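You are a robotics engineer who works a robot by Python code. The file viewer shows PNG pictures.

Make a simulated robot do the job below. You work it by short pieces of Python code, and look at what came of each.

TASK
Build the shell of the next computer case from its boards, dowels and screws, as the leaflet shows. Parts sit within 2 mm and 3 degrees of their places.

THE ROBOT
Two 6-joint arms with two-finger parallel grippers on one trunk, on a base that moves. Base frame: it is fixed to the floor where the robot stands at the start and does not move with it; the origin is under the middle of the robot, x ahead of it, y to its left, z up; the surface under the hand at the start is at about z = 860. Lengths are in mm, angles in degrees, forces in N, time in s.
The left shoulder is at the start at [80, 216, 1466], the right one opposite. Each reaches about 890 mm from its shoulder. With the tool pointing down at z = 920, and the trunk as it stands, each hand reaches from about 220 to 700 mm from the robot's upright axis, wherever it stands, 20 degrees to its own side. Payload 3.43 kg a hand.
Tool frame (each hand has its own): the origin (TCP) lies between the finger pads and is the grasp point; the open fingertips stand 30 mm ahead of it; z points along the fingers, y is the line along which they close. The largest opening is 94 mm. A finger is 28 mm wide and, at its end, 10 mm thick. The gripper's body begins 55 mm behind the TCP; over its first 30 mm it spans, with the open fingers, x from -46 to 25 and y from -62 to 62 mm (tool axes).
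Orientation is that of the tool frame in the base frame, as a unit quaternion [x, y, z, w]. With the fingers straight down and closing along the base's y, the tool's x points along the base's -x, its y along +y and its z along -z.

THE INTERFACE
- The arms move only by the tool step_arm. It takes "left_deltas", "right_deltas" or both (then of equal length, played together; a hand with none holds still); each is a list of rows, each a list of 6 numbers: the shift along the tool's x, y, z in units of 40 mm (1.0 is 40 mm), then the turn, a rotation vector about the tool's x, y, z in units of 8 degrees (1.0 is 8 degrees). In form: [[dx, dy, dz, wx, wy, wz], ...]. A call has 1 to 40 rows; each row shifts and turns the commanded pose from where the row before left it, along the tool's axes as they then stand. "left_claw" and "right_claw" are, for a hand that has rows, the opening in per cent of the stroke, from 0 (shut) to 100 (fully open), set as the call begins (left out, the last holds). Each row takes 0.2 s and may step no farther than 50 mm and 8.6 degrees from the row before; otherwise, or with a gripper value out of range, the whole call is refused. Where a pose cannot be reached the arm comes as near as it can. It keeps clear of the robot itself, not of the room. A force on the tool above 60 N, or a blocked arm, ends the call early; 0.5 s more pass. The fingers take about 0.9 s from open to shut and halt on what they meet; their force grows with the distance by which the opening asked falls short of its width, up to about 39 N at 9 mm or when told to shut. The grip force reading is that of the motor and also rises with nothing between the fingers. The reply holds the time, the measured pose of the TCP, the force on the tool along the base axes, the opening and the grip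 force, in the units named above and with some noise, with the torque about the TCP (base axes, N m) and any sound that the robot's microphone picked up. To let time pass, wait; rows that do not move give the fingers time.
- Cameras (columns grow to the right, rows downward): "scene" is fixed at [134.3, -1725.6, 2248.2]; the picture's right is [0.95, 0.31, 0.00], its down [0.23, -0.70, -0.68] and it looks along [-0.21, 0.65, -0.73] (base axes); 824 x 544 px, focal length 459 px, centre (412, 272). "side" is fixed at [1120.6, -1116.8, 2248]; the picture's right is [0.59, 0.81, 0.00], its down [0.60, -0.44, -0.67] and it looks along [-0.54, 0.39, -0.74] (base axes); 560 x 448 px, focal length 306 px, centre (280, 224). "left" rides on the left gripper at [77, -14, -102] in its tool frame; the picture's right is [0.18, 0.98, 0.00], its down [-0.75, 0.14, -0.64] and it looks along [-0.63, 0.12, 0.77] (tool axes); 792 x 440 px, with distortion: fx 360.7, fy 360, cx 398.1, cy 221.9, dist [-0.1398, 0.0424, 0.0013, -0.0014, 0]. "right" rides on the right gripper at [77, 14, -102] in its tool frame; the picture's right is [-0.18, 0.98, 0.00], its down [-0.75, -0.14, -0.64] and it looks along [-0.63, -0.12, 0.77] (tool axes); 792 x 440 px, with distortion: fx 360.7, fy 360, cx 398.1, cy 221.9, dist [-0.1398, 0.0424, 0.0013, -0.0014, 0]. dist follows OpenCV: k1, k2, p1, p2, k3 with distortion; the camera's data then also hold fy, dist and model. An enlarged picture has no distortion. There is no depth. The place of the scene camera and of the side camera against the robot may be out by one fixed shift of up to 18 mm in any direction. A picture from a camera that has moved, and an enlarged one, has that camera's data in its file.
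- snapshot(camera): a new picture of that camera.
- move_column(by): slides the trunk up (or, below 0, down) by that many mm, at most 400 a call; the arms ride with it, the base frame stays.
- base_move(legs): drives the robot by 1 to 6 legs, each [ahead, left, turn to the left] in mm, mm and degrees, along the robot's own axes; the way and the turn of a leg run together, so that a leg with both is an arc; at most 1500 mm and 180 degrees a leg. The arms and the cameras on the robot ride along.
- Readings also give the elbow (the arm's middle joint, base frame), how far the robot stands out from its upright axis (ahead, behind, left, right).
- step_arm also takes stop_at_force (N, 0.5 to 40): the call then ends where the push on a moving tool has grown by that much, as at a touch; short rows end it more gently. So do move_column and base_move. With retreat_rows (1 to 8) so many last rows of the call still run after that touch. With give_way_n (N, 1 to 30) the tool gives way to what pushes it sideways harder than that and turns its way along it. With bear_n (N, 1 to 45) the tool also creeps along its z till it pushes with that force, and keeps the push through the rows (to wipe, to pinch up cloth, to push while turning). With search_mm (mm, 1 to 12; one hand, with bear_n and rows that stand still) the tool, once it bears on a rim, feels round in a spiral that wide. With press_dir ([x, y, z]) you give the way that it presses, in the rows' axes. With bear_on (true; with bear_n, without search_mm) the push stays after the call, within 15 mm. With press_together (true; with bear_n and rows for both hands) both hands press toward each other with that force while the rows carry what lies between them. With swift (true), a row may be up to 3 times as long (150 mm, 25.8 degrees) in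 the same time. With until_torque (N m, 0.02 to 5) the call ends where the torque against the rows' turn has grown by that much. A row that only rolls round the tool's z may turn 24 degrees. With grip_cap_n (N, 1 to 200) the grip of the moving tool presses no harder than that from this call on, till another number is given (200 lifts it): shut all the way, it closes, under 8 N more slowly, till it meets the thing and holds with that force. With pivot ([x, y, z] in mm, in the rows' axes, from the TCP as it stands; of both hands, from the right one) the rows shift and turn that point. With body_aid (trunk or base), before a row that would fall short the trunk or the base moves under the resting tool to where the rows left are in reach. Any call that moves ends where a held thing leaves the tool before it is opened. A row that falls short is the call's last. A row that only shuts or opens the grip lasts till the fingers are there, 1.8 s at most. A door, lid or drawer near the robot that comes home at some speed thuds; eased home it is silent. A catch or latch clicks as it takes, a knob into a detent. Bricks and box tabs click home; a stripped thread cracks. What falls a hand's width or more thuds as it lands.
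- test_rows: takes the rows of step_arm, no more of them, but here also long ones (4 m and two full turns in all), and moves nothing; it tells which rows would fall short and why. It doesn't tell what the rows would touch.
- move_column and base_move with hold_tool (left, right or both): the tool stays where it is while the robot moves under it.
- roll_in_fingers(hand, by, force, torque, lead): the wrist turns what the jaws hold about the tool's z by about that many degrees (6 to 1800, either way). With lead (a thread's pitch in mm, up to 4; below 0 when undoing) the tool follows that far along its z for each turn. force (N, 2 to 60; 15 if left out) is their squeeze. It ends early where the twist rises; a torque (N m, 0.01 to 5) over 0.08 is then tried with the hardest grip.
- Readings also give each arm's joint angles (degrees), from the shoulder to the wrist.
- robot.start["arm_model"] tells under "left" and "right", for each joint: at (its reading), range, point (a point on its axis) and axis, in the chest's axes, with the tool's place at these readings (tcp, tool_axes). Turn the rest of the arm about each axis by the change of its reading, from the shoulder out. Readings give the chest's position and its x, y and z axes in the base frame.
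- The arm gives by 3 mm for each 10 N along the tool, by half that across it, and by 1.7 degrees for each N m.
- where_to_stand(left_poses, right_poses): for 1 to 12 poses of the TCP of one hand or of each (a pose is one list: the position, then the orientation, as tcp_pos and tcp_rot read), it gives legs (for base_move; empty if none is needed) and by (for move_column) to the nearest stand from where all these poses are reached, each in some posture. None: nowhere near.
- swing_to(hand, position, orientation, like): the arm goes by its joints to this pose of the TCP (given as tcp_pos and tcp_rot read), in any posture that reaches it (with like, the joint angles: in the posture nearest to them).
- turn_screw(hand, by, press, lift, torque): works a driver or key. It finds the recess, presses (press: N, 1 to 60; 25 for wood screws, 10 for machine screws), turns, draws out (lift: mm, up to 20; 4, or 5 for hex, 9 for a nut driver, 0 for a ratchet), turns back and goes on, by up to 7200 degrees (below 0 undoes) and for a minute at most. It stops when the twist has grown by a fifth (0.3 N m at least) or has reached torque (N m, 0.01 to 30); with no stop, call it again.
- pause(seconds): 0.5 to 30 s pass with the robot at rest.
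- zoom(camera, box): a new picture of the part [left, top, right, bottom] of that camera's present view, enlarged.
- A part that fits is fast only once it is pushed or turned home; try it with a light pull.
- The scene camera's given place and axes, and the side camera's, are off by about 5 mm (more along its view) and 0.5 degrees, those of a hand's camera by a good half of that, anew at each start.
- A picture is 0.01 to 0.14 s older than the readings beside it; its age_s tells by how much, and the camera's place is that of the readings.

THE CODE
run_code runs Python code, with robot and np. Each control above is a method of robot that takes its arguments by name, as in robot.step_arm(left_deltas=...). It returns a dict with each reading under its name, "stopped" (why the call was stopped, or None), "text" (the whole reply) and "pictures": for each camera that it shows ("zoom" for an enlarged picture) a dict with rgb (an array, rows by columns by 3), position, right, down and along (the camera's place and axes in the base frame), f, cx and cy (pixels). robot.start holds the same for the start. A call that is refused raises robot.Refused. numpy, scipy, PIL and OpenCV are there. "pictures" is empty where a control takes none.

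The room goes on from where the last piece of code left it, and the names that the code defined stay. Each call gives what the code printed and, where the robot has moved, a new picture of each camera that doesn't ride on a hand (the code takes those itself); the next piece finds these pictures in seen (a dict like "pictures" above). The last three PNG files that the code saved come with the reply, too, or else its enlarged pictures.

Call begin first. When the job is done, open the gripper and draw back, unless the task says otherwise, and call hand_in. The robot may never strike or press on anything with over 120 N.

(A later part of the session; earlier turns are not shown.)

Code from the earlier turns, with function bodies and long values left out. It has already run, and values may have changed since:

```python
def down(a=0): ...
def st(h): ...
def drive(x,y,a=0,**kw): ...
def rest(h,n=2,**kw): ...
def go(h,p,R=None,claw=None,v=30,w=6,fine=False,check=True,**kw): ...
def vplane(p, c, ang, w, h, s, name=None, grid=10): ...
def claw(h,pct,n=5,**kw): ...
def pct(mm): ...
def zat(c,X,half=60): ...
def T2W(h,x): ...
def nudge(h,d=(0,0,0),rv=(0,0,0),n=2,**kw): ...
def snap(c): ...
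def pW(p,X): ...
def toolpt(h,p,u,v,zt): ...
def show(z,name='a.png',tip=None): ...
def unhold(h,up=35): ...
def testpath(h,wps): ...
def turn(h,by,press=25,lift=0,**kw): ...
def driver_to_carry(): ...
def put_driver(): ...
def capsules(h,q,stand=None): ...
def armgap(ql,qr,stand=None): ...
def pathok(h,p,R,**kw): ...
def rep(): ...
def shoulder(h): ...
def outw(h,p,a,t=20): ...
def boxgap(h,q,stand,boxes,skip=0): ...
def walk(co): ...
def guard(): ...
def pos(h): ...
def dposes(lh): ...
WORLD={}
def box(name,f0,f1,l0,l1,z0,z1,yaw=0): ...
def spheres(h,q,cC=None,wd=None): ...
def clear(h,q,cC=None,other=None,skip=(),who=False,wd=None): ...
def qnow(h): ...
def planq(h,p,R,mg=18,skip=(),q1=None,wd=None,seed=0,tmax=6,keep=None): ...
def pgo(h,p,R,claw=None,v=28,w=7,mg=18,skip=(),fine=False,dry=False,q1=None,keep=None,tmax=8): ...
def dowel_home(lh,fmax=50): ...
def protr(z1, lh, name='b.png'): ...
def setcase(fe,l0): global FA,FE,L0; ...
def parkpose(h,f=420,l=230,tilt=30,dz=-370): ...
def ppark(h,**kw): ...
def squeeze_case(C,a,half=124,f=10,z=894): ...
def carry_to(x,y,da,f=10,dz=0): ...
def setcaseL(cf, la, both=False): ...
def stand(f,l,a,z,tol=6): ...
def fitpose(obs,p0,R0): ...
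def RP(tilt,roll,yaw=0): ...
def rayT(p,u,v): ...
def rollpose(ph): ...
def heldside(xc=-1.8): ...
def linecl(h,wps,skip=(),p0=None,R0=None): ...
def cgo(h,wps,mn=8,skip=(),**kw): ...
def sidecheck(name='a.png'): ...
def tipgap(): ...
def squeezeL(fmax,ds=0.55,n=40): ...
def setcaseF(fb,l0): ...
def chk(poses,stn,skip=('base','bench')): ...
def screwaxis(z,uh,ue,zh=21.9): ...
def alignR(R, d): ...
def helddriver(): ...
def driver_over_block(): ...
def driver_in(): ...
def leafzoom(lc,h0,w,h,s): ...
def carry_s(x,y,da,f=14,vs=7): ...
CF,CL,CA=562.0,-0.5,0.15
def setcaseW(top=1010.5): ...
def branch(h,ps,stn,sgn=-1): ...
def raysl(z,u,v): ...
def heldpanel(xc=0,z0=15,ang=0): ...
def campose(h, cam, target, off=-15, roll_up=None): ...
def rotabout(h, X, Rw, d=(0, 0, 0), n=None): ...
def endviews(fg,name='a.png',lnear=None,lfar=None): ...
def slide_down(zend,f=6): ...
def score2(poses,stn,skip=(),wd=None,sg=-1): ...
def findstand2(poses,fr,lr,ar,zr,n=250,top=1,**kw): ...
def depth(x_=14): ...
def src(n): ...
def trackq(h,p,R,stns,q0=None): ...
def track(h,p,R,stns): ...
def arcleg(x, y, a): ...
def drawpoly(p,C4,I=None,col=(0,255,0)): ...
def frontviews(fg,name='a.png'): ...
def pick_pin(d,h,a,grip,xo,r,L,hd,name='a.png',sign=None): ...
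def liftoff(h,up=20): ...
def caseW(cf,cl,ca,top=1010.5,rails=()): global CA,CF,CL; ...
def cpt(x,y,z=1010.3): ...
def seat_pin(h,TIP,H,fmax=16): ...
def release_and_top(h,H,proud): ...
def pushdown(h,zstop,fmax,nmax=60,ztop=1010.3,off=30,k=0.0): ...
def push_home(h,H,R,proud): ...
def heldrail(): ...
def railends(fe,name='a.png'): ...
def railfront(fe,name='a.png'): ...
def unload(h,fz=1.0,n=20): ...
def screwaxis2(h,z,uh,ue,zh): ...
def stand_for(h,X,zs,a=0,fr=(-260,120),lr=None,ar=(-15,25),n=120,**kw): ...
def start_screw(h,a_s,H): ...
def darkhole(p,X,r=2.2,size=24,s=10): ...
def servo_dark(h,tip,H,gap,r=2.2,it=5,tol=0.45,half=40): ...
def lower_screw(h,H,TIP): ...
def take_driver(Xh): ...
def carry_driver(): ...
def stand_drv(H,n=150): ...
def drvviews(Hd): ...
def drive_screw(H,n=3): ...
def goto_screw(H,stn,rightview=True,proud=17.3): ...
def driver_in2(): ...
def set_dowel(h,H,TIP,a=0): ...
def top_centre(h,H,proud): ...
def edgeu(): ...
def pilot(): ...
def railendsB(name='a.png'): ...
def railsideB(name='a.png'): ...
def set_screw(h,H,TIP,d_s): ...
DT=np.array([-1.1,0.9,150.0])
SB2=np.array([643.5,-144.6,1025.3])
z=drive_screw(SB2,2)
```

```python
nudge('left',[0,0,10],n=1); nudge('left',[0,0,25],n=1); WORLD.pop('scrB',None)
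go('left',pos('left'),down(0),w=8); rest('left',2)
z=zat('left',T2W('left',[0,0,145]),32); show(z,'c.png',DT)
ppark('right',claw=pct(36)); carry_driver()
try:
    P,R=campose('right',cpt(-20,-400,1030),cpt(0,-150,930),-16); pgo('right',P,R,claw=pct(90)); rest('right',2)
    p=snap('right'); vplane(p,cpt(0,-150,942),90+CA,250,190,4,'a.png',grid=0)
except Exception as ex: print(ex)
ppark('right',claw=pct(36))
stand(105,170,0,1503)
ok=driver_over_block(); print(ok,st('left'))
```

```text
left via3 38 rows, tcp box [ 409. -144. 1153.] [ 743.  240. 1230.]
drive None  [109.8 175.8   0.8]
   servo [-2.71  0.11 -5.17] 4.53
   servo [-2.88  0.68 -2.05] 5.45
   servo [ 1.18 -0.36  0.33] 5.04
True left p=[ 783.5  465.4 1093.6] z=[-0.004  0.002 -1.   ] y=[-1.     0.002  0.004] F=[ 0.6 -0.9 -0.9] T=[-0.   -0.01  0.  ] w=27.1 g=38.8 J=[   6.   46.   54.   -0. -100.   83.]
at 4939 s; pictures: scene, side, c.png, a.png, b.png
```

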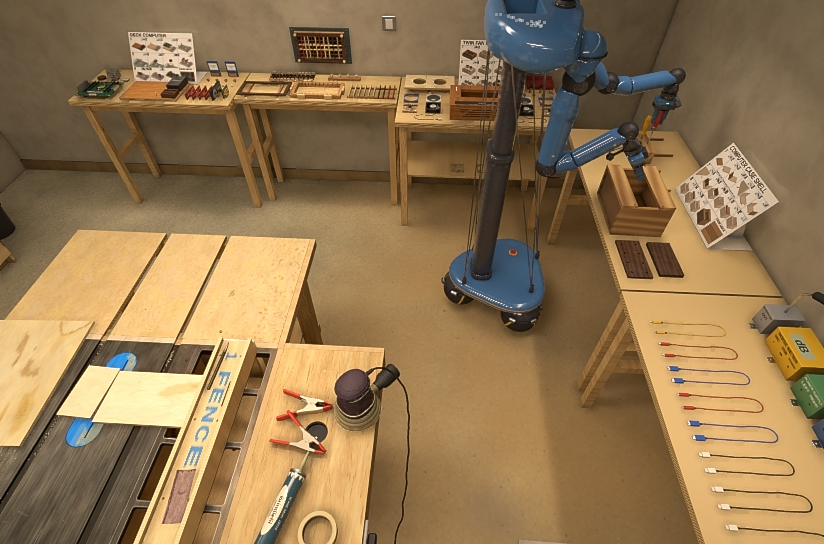

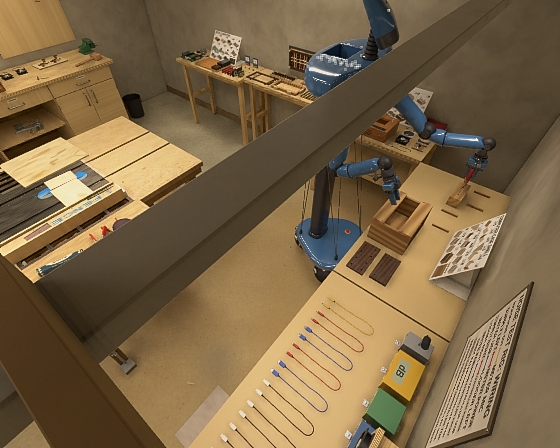

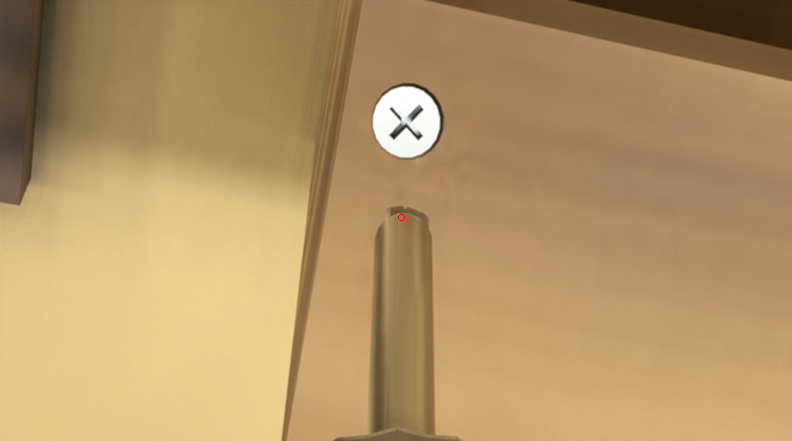

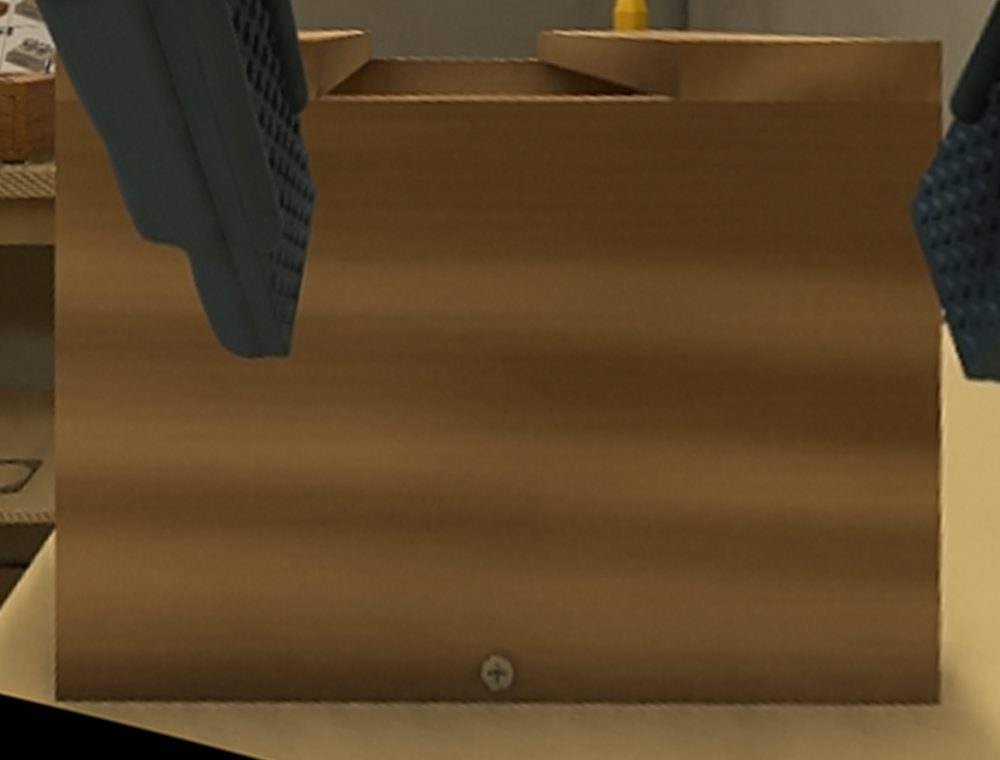

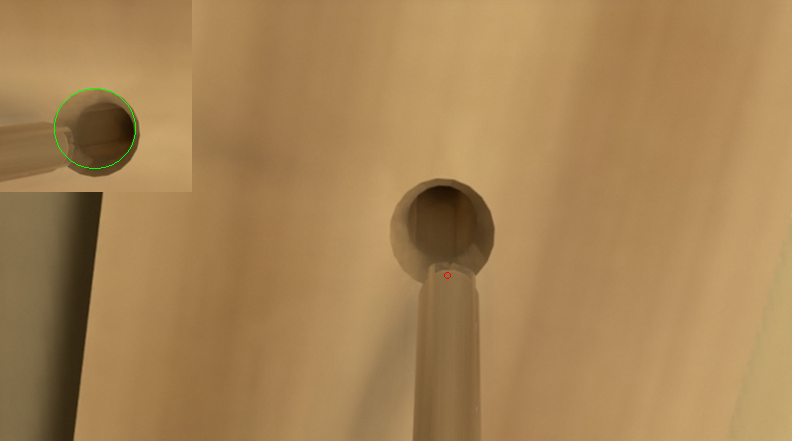

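```python
print(pos('left'), pos('right'))
p=robot.snapshot(camera='left')
from PIL import Image
Image.fromarray(p['pictures']['left']['rgb']).save('/tmp/l.png')
```

```text
[ 783.533  465.44  1093.6  ] [ 527.705  -57.396 1135.6  ]
at 4939 s; pictures: l.png
```

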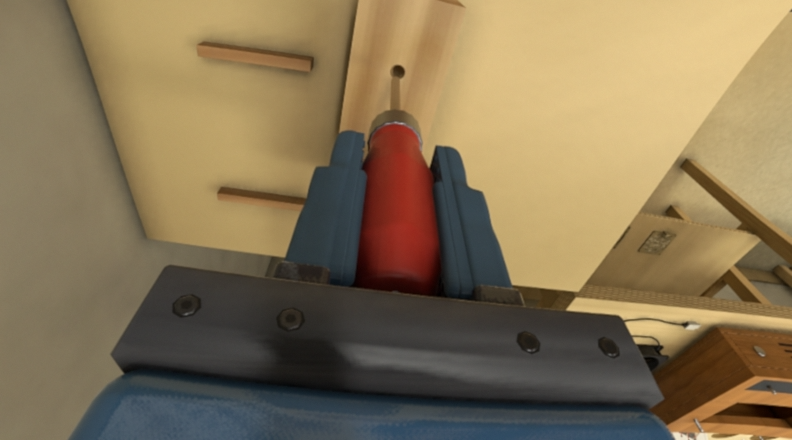

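```python
z=driver_in2()
print(st('left'))
```

```text
left p=[ 783.4  465.9 1028.4] z=[-0.001  0.002 -1.   ] y=[-1.     0.002  0.001] F=[-1.5  1.2 -1. ] T=[0.12 0.15 0.  ] w=27.1 g=38.7 J=[  6.  47.  41.  -0. -88.  83.]
  >> stopped in row 20 (left hand): touch
left p=[ 783.1  465.1 1017.1] z=[-0.002 -0.001 -1.   ] y=[-1.     0.001  0.002] F=[0.  0.  0.9] T=[ 0.09  0.04 -0.01] w=27.1 g=39.1 J=[  6.  48.  38.   0. -85.  83.]
left p=[ 781.8  466.1 1106.2] z=[ 0.002  0.001 -1.   ] y=[-1.     0.001 -0.002] F=[-0.1 -0.5 -0.3] T=[ 0.   -0.03  0.  ] w=55.8 g=0.1 J=[   6.   46.   56.   -0. -103.   83.]
at 4953 s; pictures: scene, side, a.png
```

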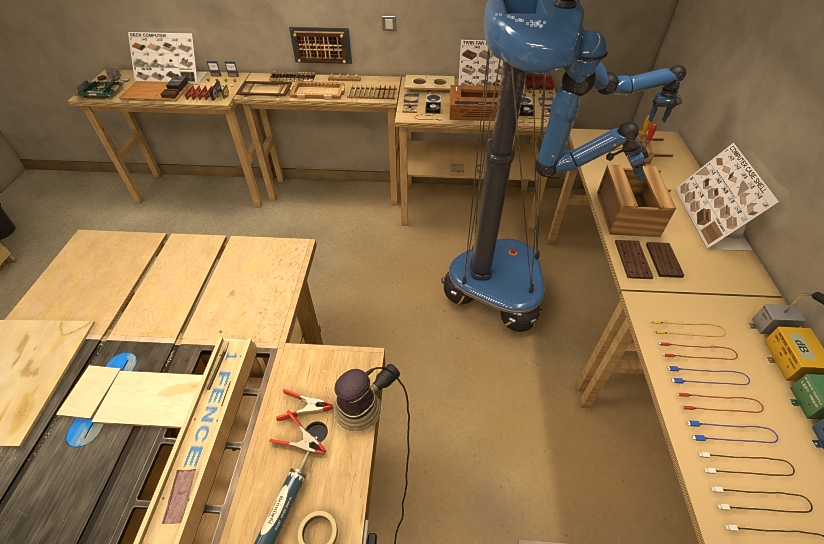

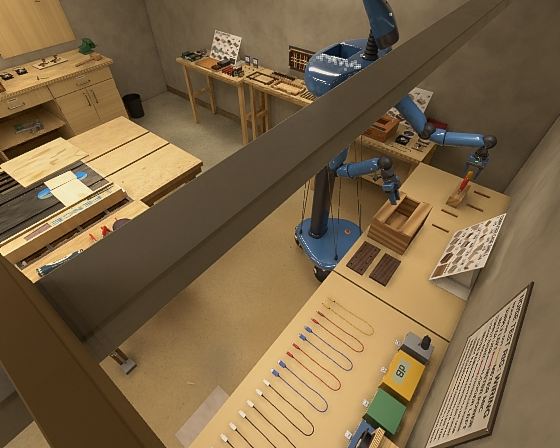

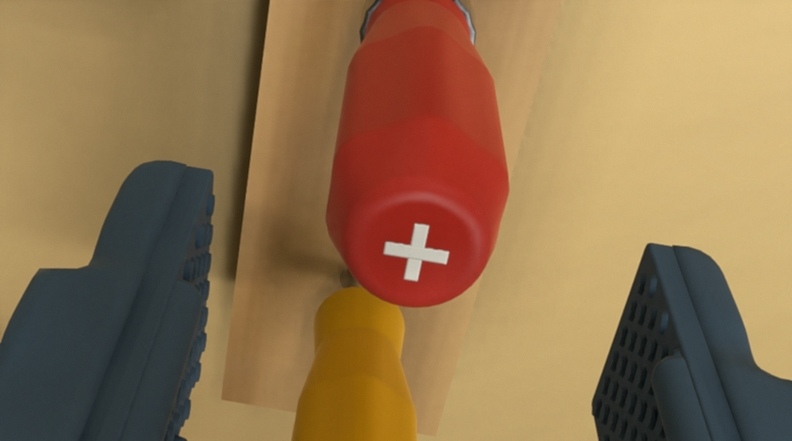

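```python
go('left',pos('left')+[0,0,50],v=20)
print(st('left'))
z=robot.zoom(camera='scene',box=[670,135,790,255]); Image.fromarray(z['pictures']['zoom']['rgb']).save('/tmp/a.png')
z=robot.zoom(camera='scene',box=[585,150,705,290]); Image.fromarray(z['pictures']['zoom']['rgb']).save('/tmp/b.png')
z=robot.zoom(camera='side',box=[345,160,495,300]); Image.fromarray(z['pictures']['zoom']['rgb']).save('/tmp/c.png')
```

```text
left p=[ 783.2  466.6 1157.3] z=[-0.001  0.002 -1.   ] y=[-1.     0.001  0.001] F=[-0.6 -0.3  0.7] T=[-0.03  0.01  0.03] w=55.8 g=0.0 J=[   6.   48.   62.   -0. -110.   82.]
at 4954 s; pictures: scene, side, a.png, b.png, c.png
```

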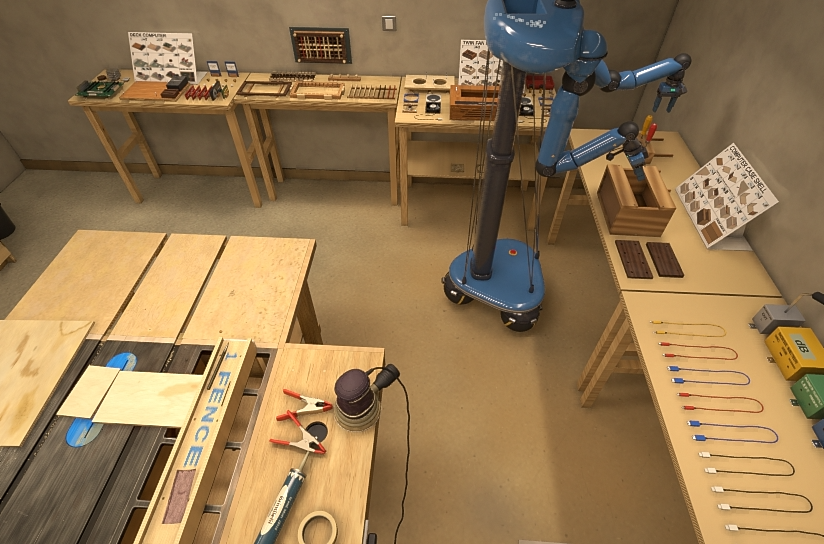

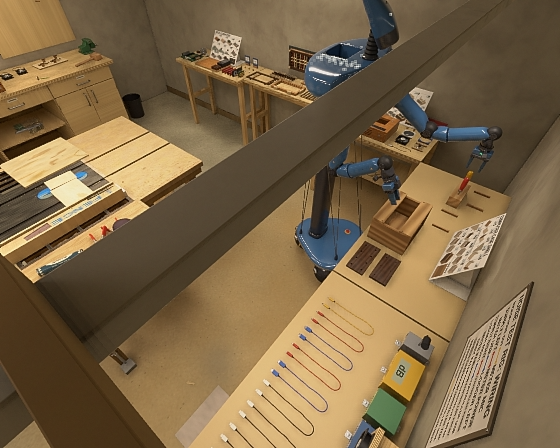

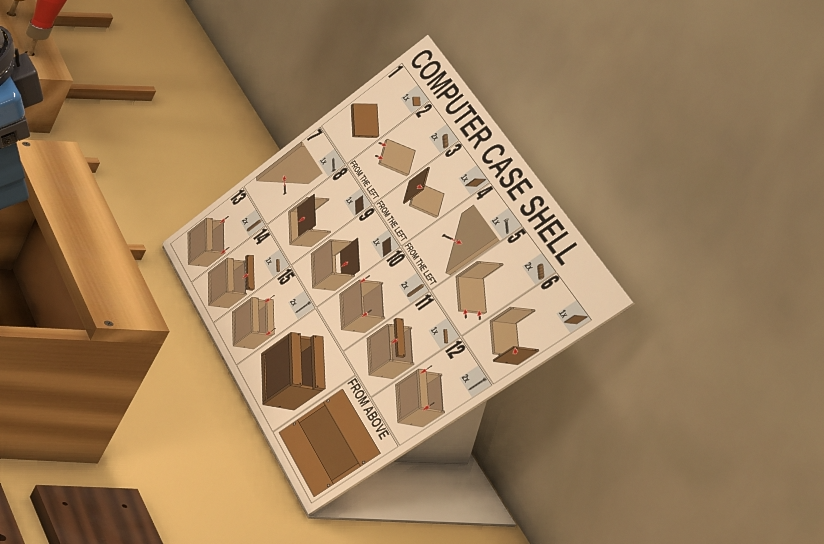

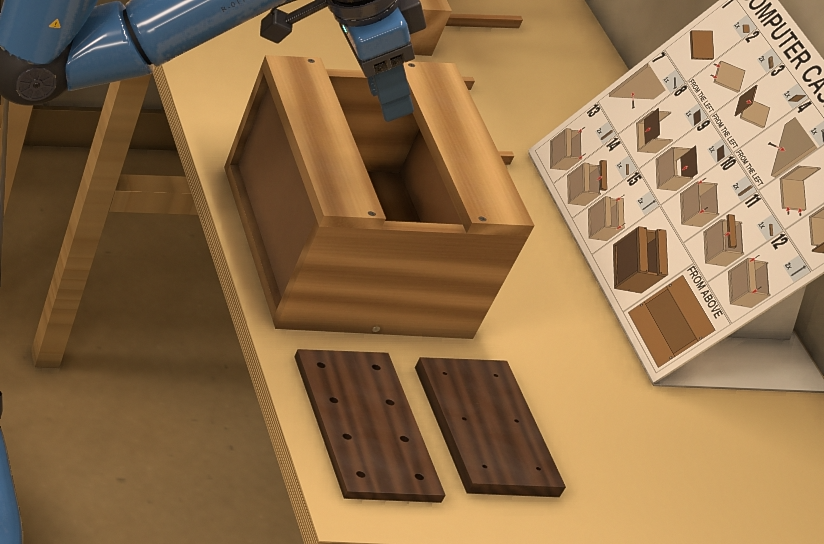

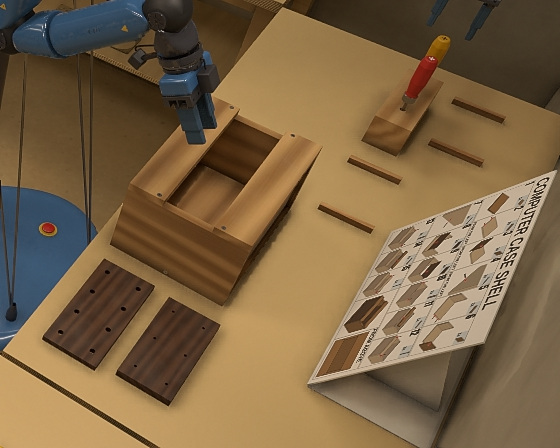

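```python
go('right',pos('right')+[0,0,50],v=20)
claw('right',100,5)
claw('left',100,5)
print(st('left')); print(st('right'))
r=drive(-60,176,0.8)
print(st('left')); print(st('right'))
print(parkpose('left')[0])
pgo('left',*parkpose('left'),claw=100,dry=True)
```

```text
left p=[ 782.9  466.5 1157.3] z=[ 0.  0. -1.] y=[-1.     0.002  0.   ] F=[0.6 0.6 0. ] T=[ 0.   -0.03 -0.03] w=93.9 g=0.1 J=[   6.   48.   62.   -0. -110.   82.]
right p=[ 528.7  -56.1 1185.5] z=[ 0.5    0.01  -0.866] y=[-0.022  1.    -0.001] F=[ 0.  -0.3 -0.6] T=[-0.01  0.    0.01] w=93.8 g=0.0 J=[   5.   -4.  145.    2. -111.   -3.]
drive None  [-65.9 169.4   0.8]
left p=[ 605.2  467.4 1158.8] z=[ 0.  0. -1.] y=[-1.    -0.001  0.   ] F=[-0.2  0.7  0.5] T=[ 0.03 -0.06  0.01] w=93.9 g=0.1 J=[   6.   48.   62.   -0. -110.   82.]
right p=[ 354.8  -55.7 1186. ] z=[ 0.502  0.012 -0.865] y=[-0.024  1.     0.   ] F=[-0.6 -0.2  0.5] T=[-0.03 -0.01 -0.03] w=93.8 g=0.0 J=[   5.   -4.  146.    3. -111.   -3.]
[ 350.861  405.22  1132.4  ]
  left joint 16 rows, tcp box [ 351.  405. 1097.] [ 605.  467. 1159.]
at 4961 s; pictures: scene, side
```

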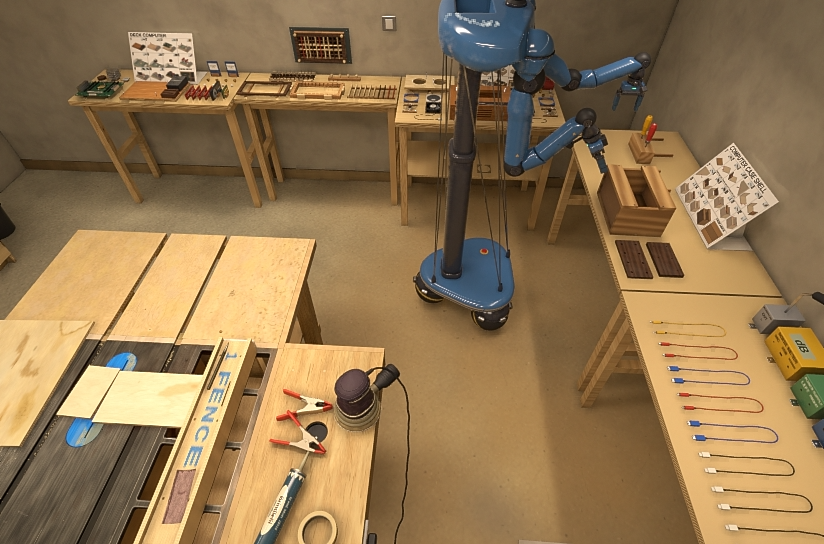

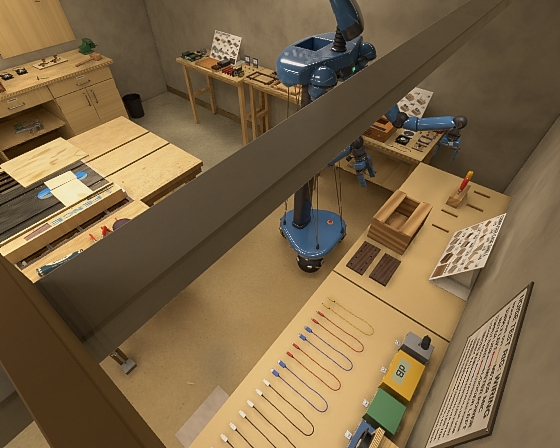

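```python
ppark('left',claw=100)
r=robot.pause(seconds=2); print(r['text'][:900])
a=robot.start['pictures']['side']['rgb']; b=robot.snapshot(camera='side')['pictures']['side']['rgb']
im=np.hstack([a[140:330,330:530],b[140:330,330:530]])
Image.fromarray(im).resize((1400,665),Image.LANCZOS).save('/tmp/a.png')
z=robot.zoom(camera='side',box=[360,180,445,260]); Image.fromarray(z['pictures']['zoom']['rgb']).save('/tmp/b.png')
z=robot.zoom(camera='scene',box=[590,155,685,245]); Image.fromarray(z['pictures']['zoom']['rgb']).save('/tmp/c.png')
```

```text
left joint 16 rows, tcp box [ 351.  405. 1097.] [ 605.  467. 1159.]
t: 4967.2
left_tcp_pos: [231.4, 486.1, 1132.0]
left_tcp_rot: [-0.136, 0.956, 0.036, 0.257]
left_wrist_force: [0.1, -0.6, 0.4]
left_mean force: [0.06, 0.14, -0.09]
left_wrist_torque: [-0.02, 0.01, 0.04]
left_width: 93.9
left_grasp_force: 0.1
left_joint angles: [2.8, -10.4, 0.0, 139.2, 1.6, -98.7, -2.3]
left_elbow: [-123.4, 367.6, 1140.0]
right_tcp_pos: [357.7, 41.7, 1184.5]
right_tcp_rot: [-0.14, 0.956, 0.037, 0.256]
right_wrist_force: [-0.3, -0.6, 0.6]
right_mean force: [-0.05, 0.03, 0.03]
right_wrist_torque: [0.02, 0.0, 0.01]
right_width: 93.8
right_grasp_force: 0.1
right_joint angles: [4.6, -4.4, 0.0, 145.5, 2.6, -111.1, -3.3]
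right_elbow: [35.1, -34.2, 1137.0]
trunk travel left (down, up): [-834.0, 6.0]
robot x, y, heading: [-108.1, 145.9, 16.2]
stands out: [452.0, 398.0, 304.0, 324.0]
chest position: [-111.3, 147.7, 1503.7]
chest axes: [[0.9592, 0.2827, -0.0001], [-0.2827, 0.9592, 0.
at 4967 s; pictures: scene, side, a.png, b.png, c.png
```

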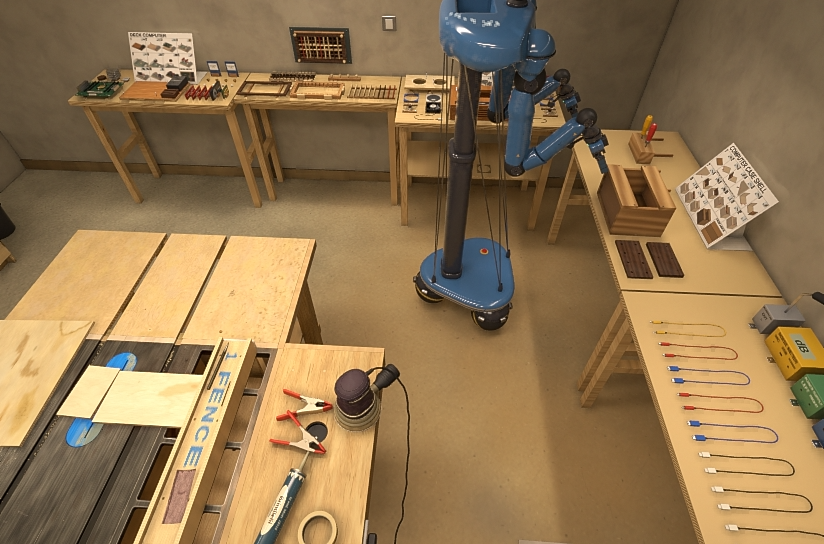

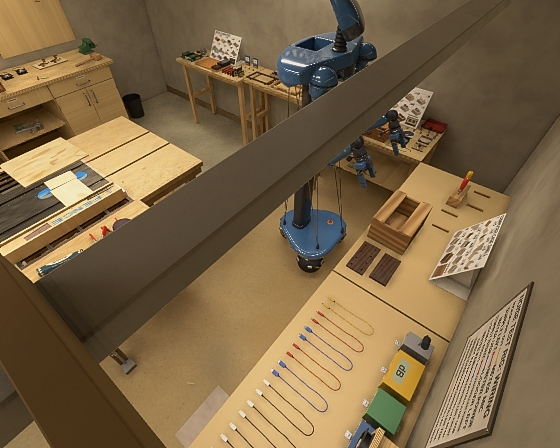

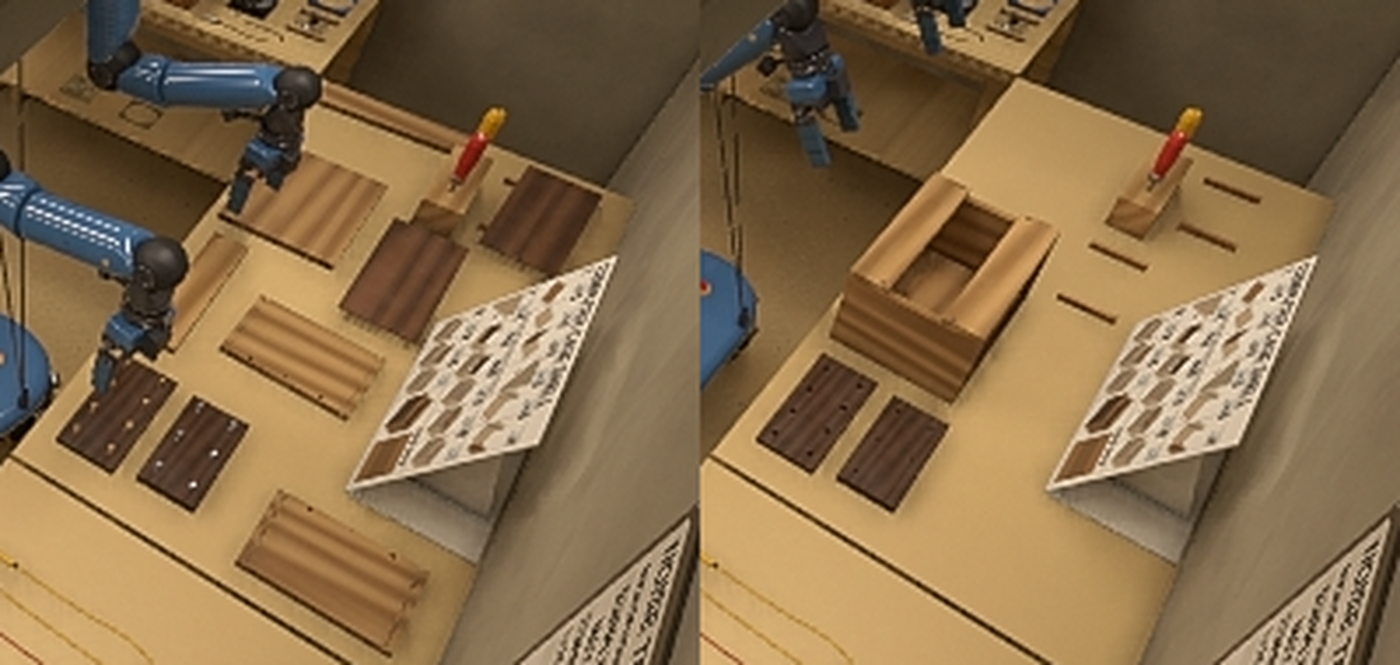

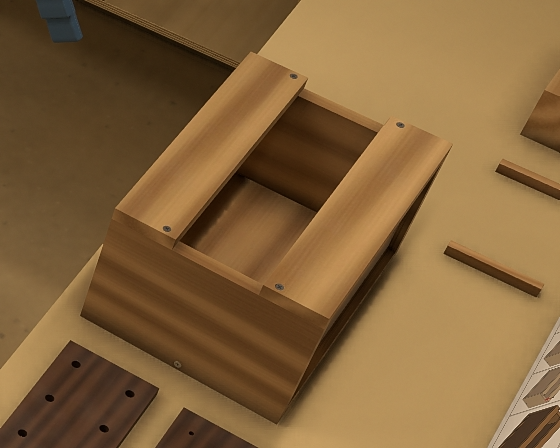

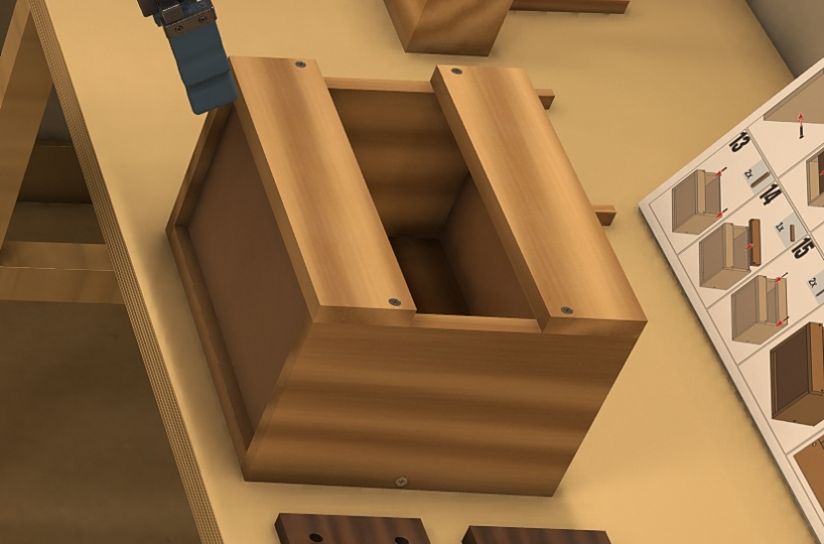

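Request:
hand_in()

```text
Handed in.
```

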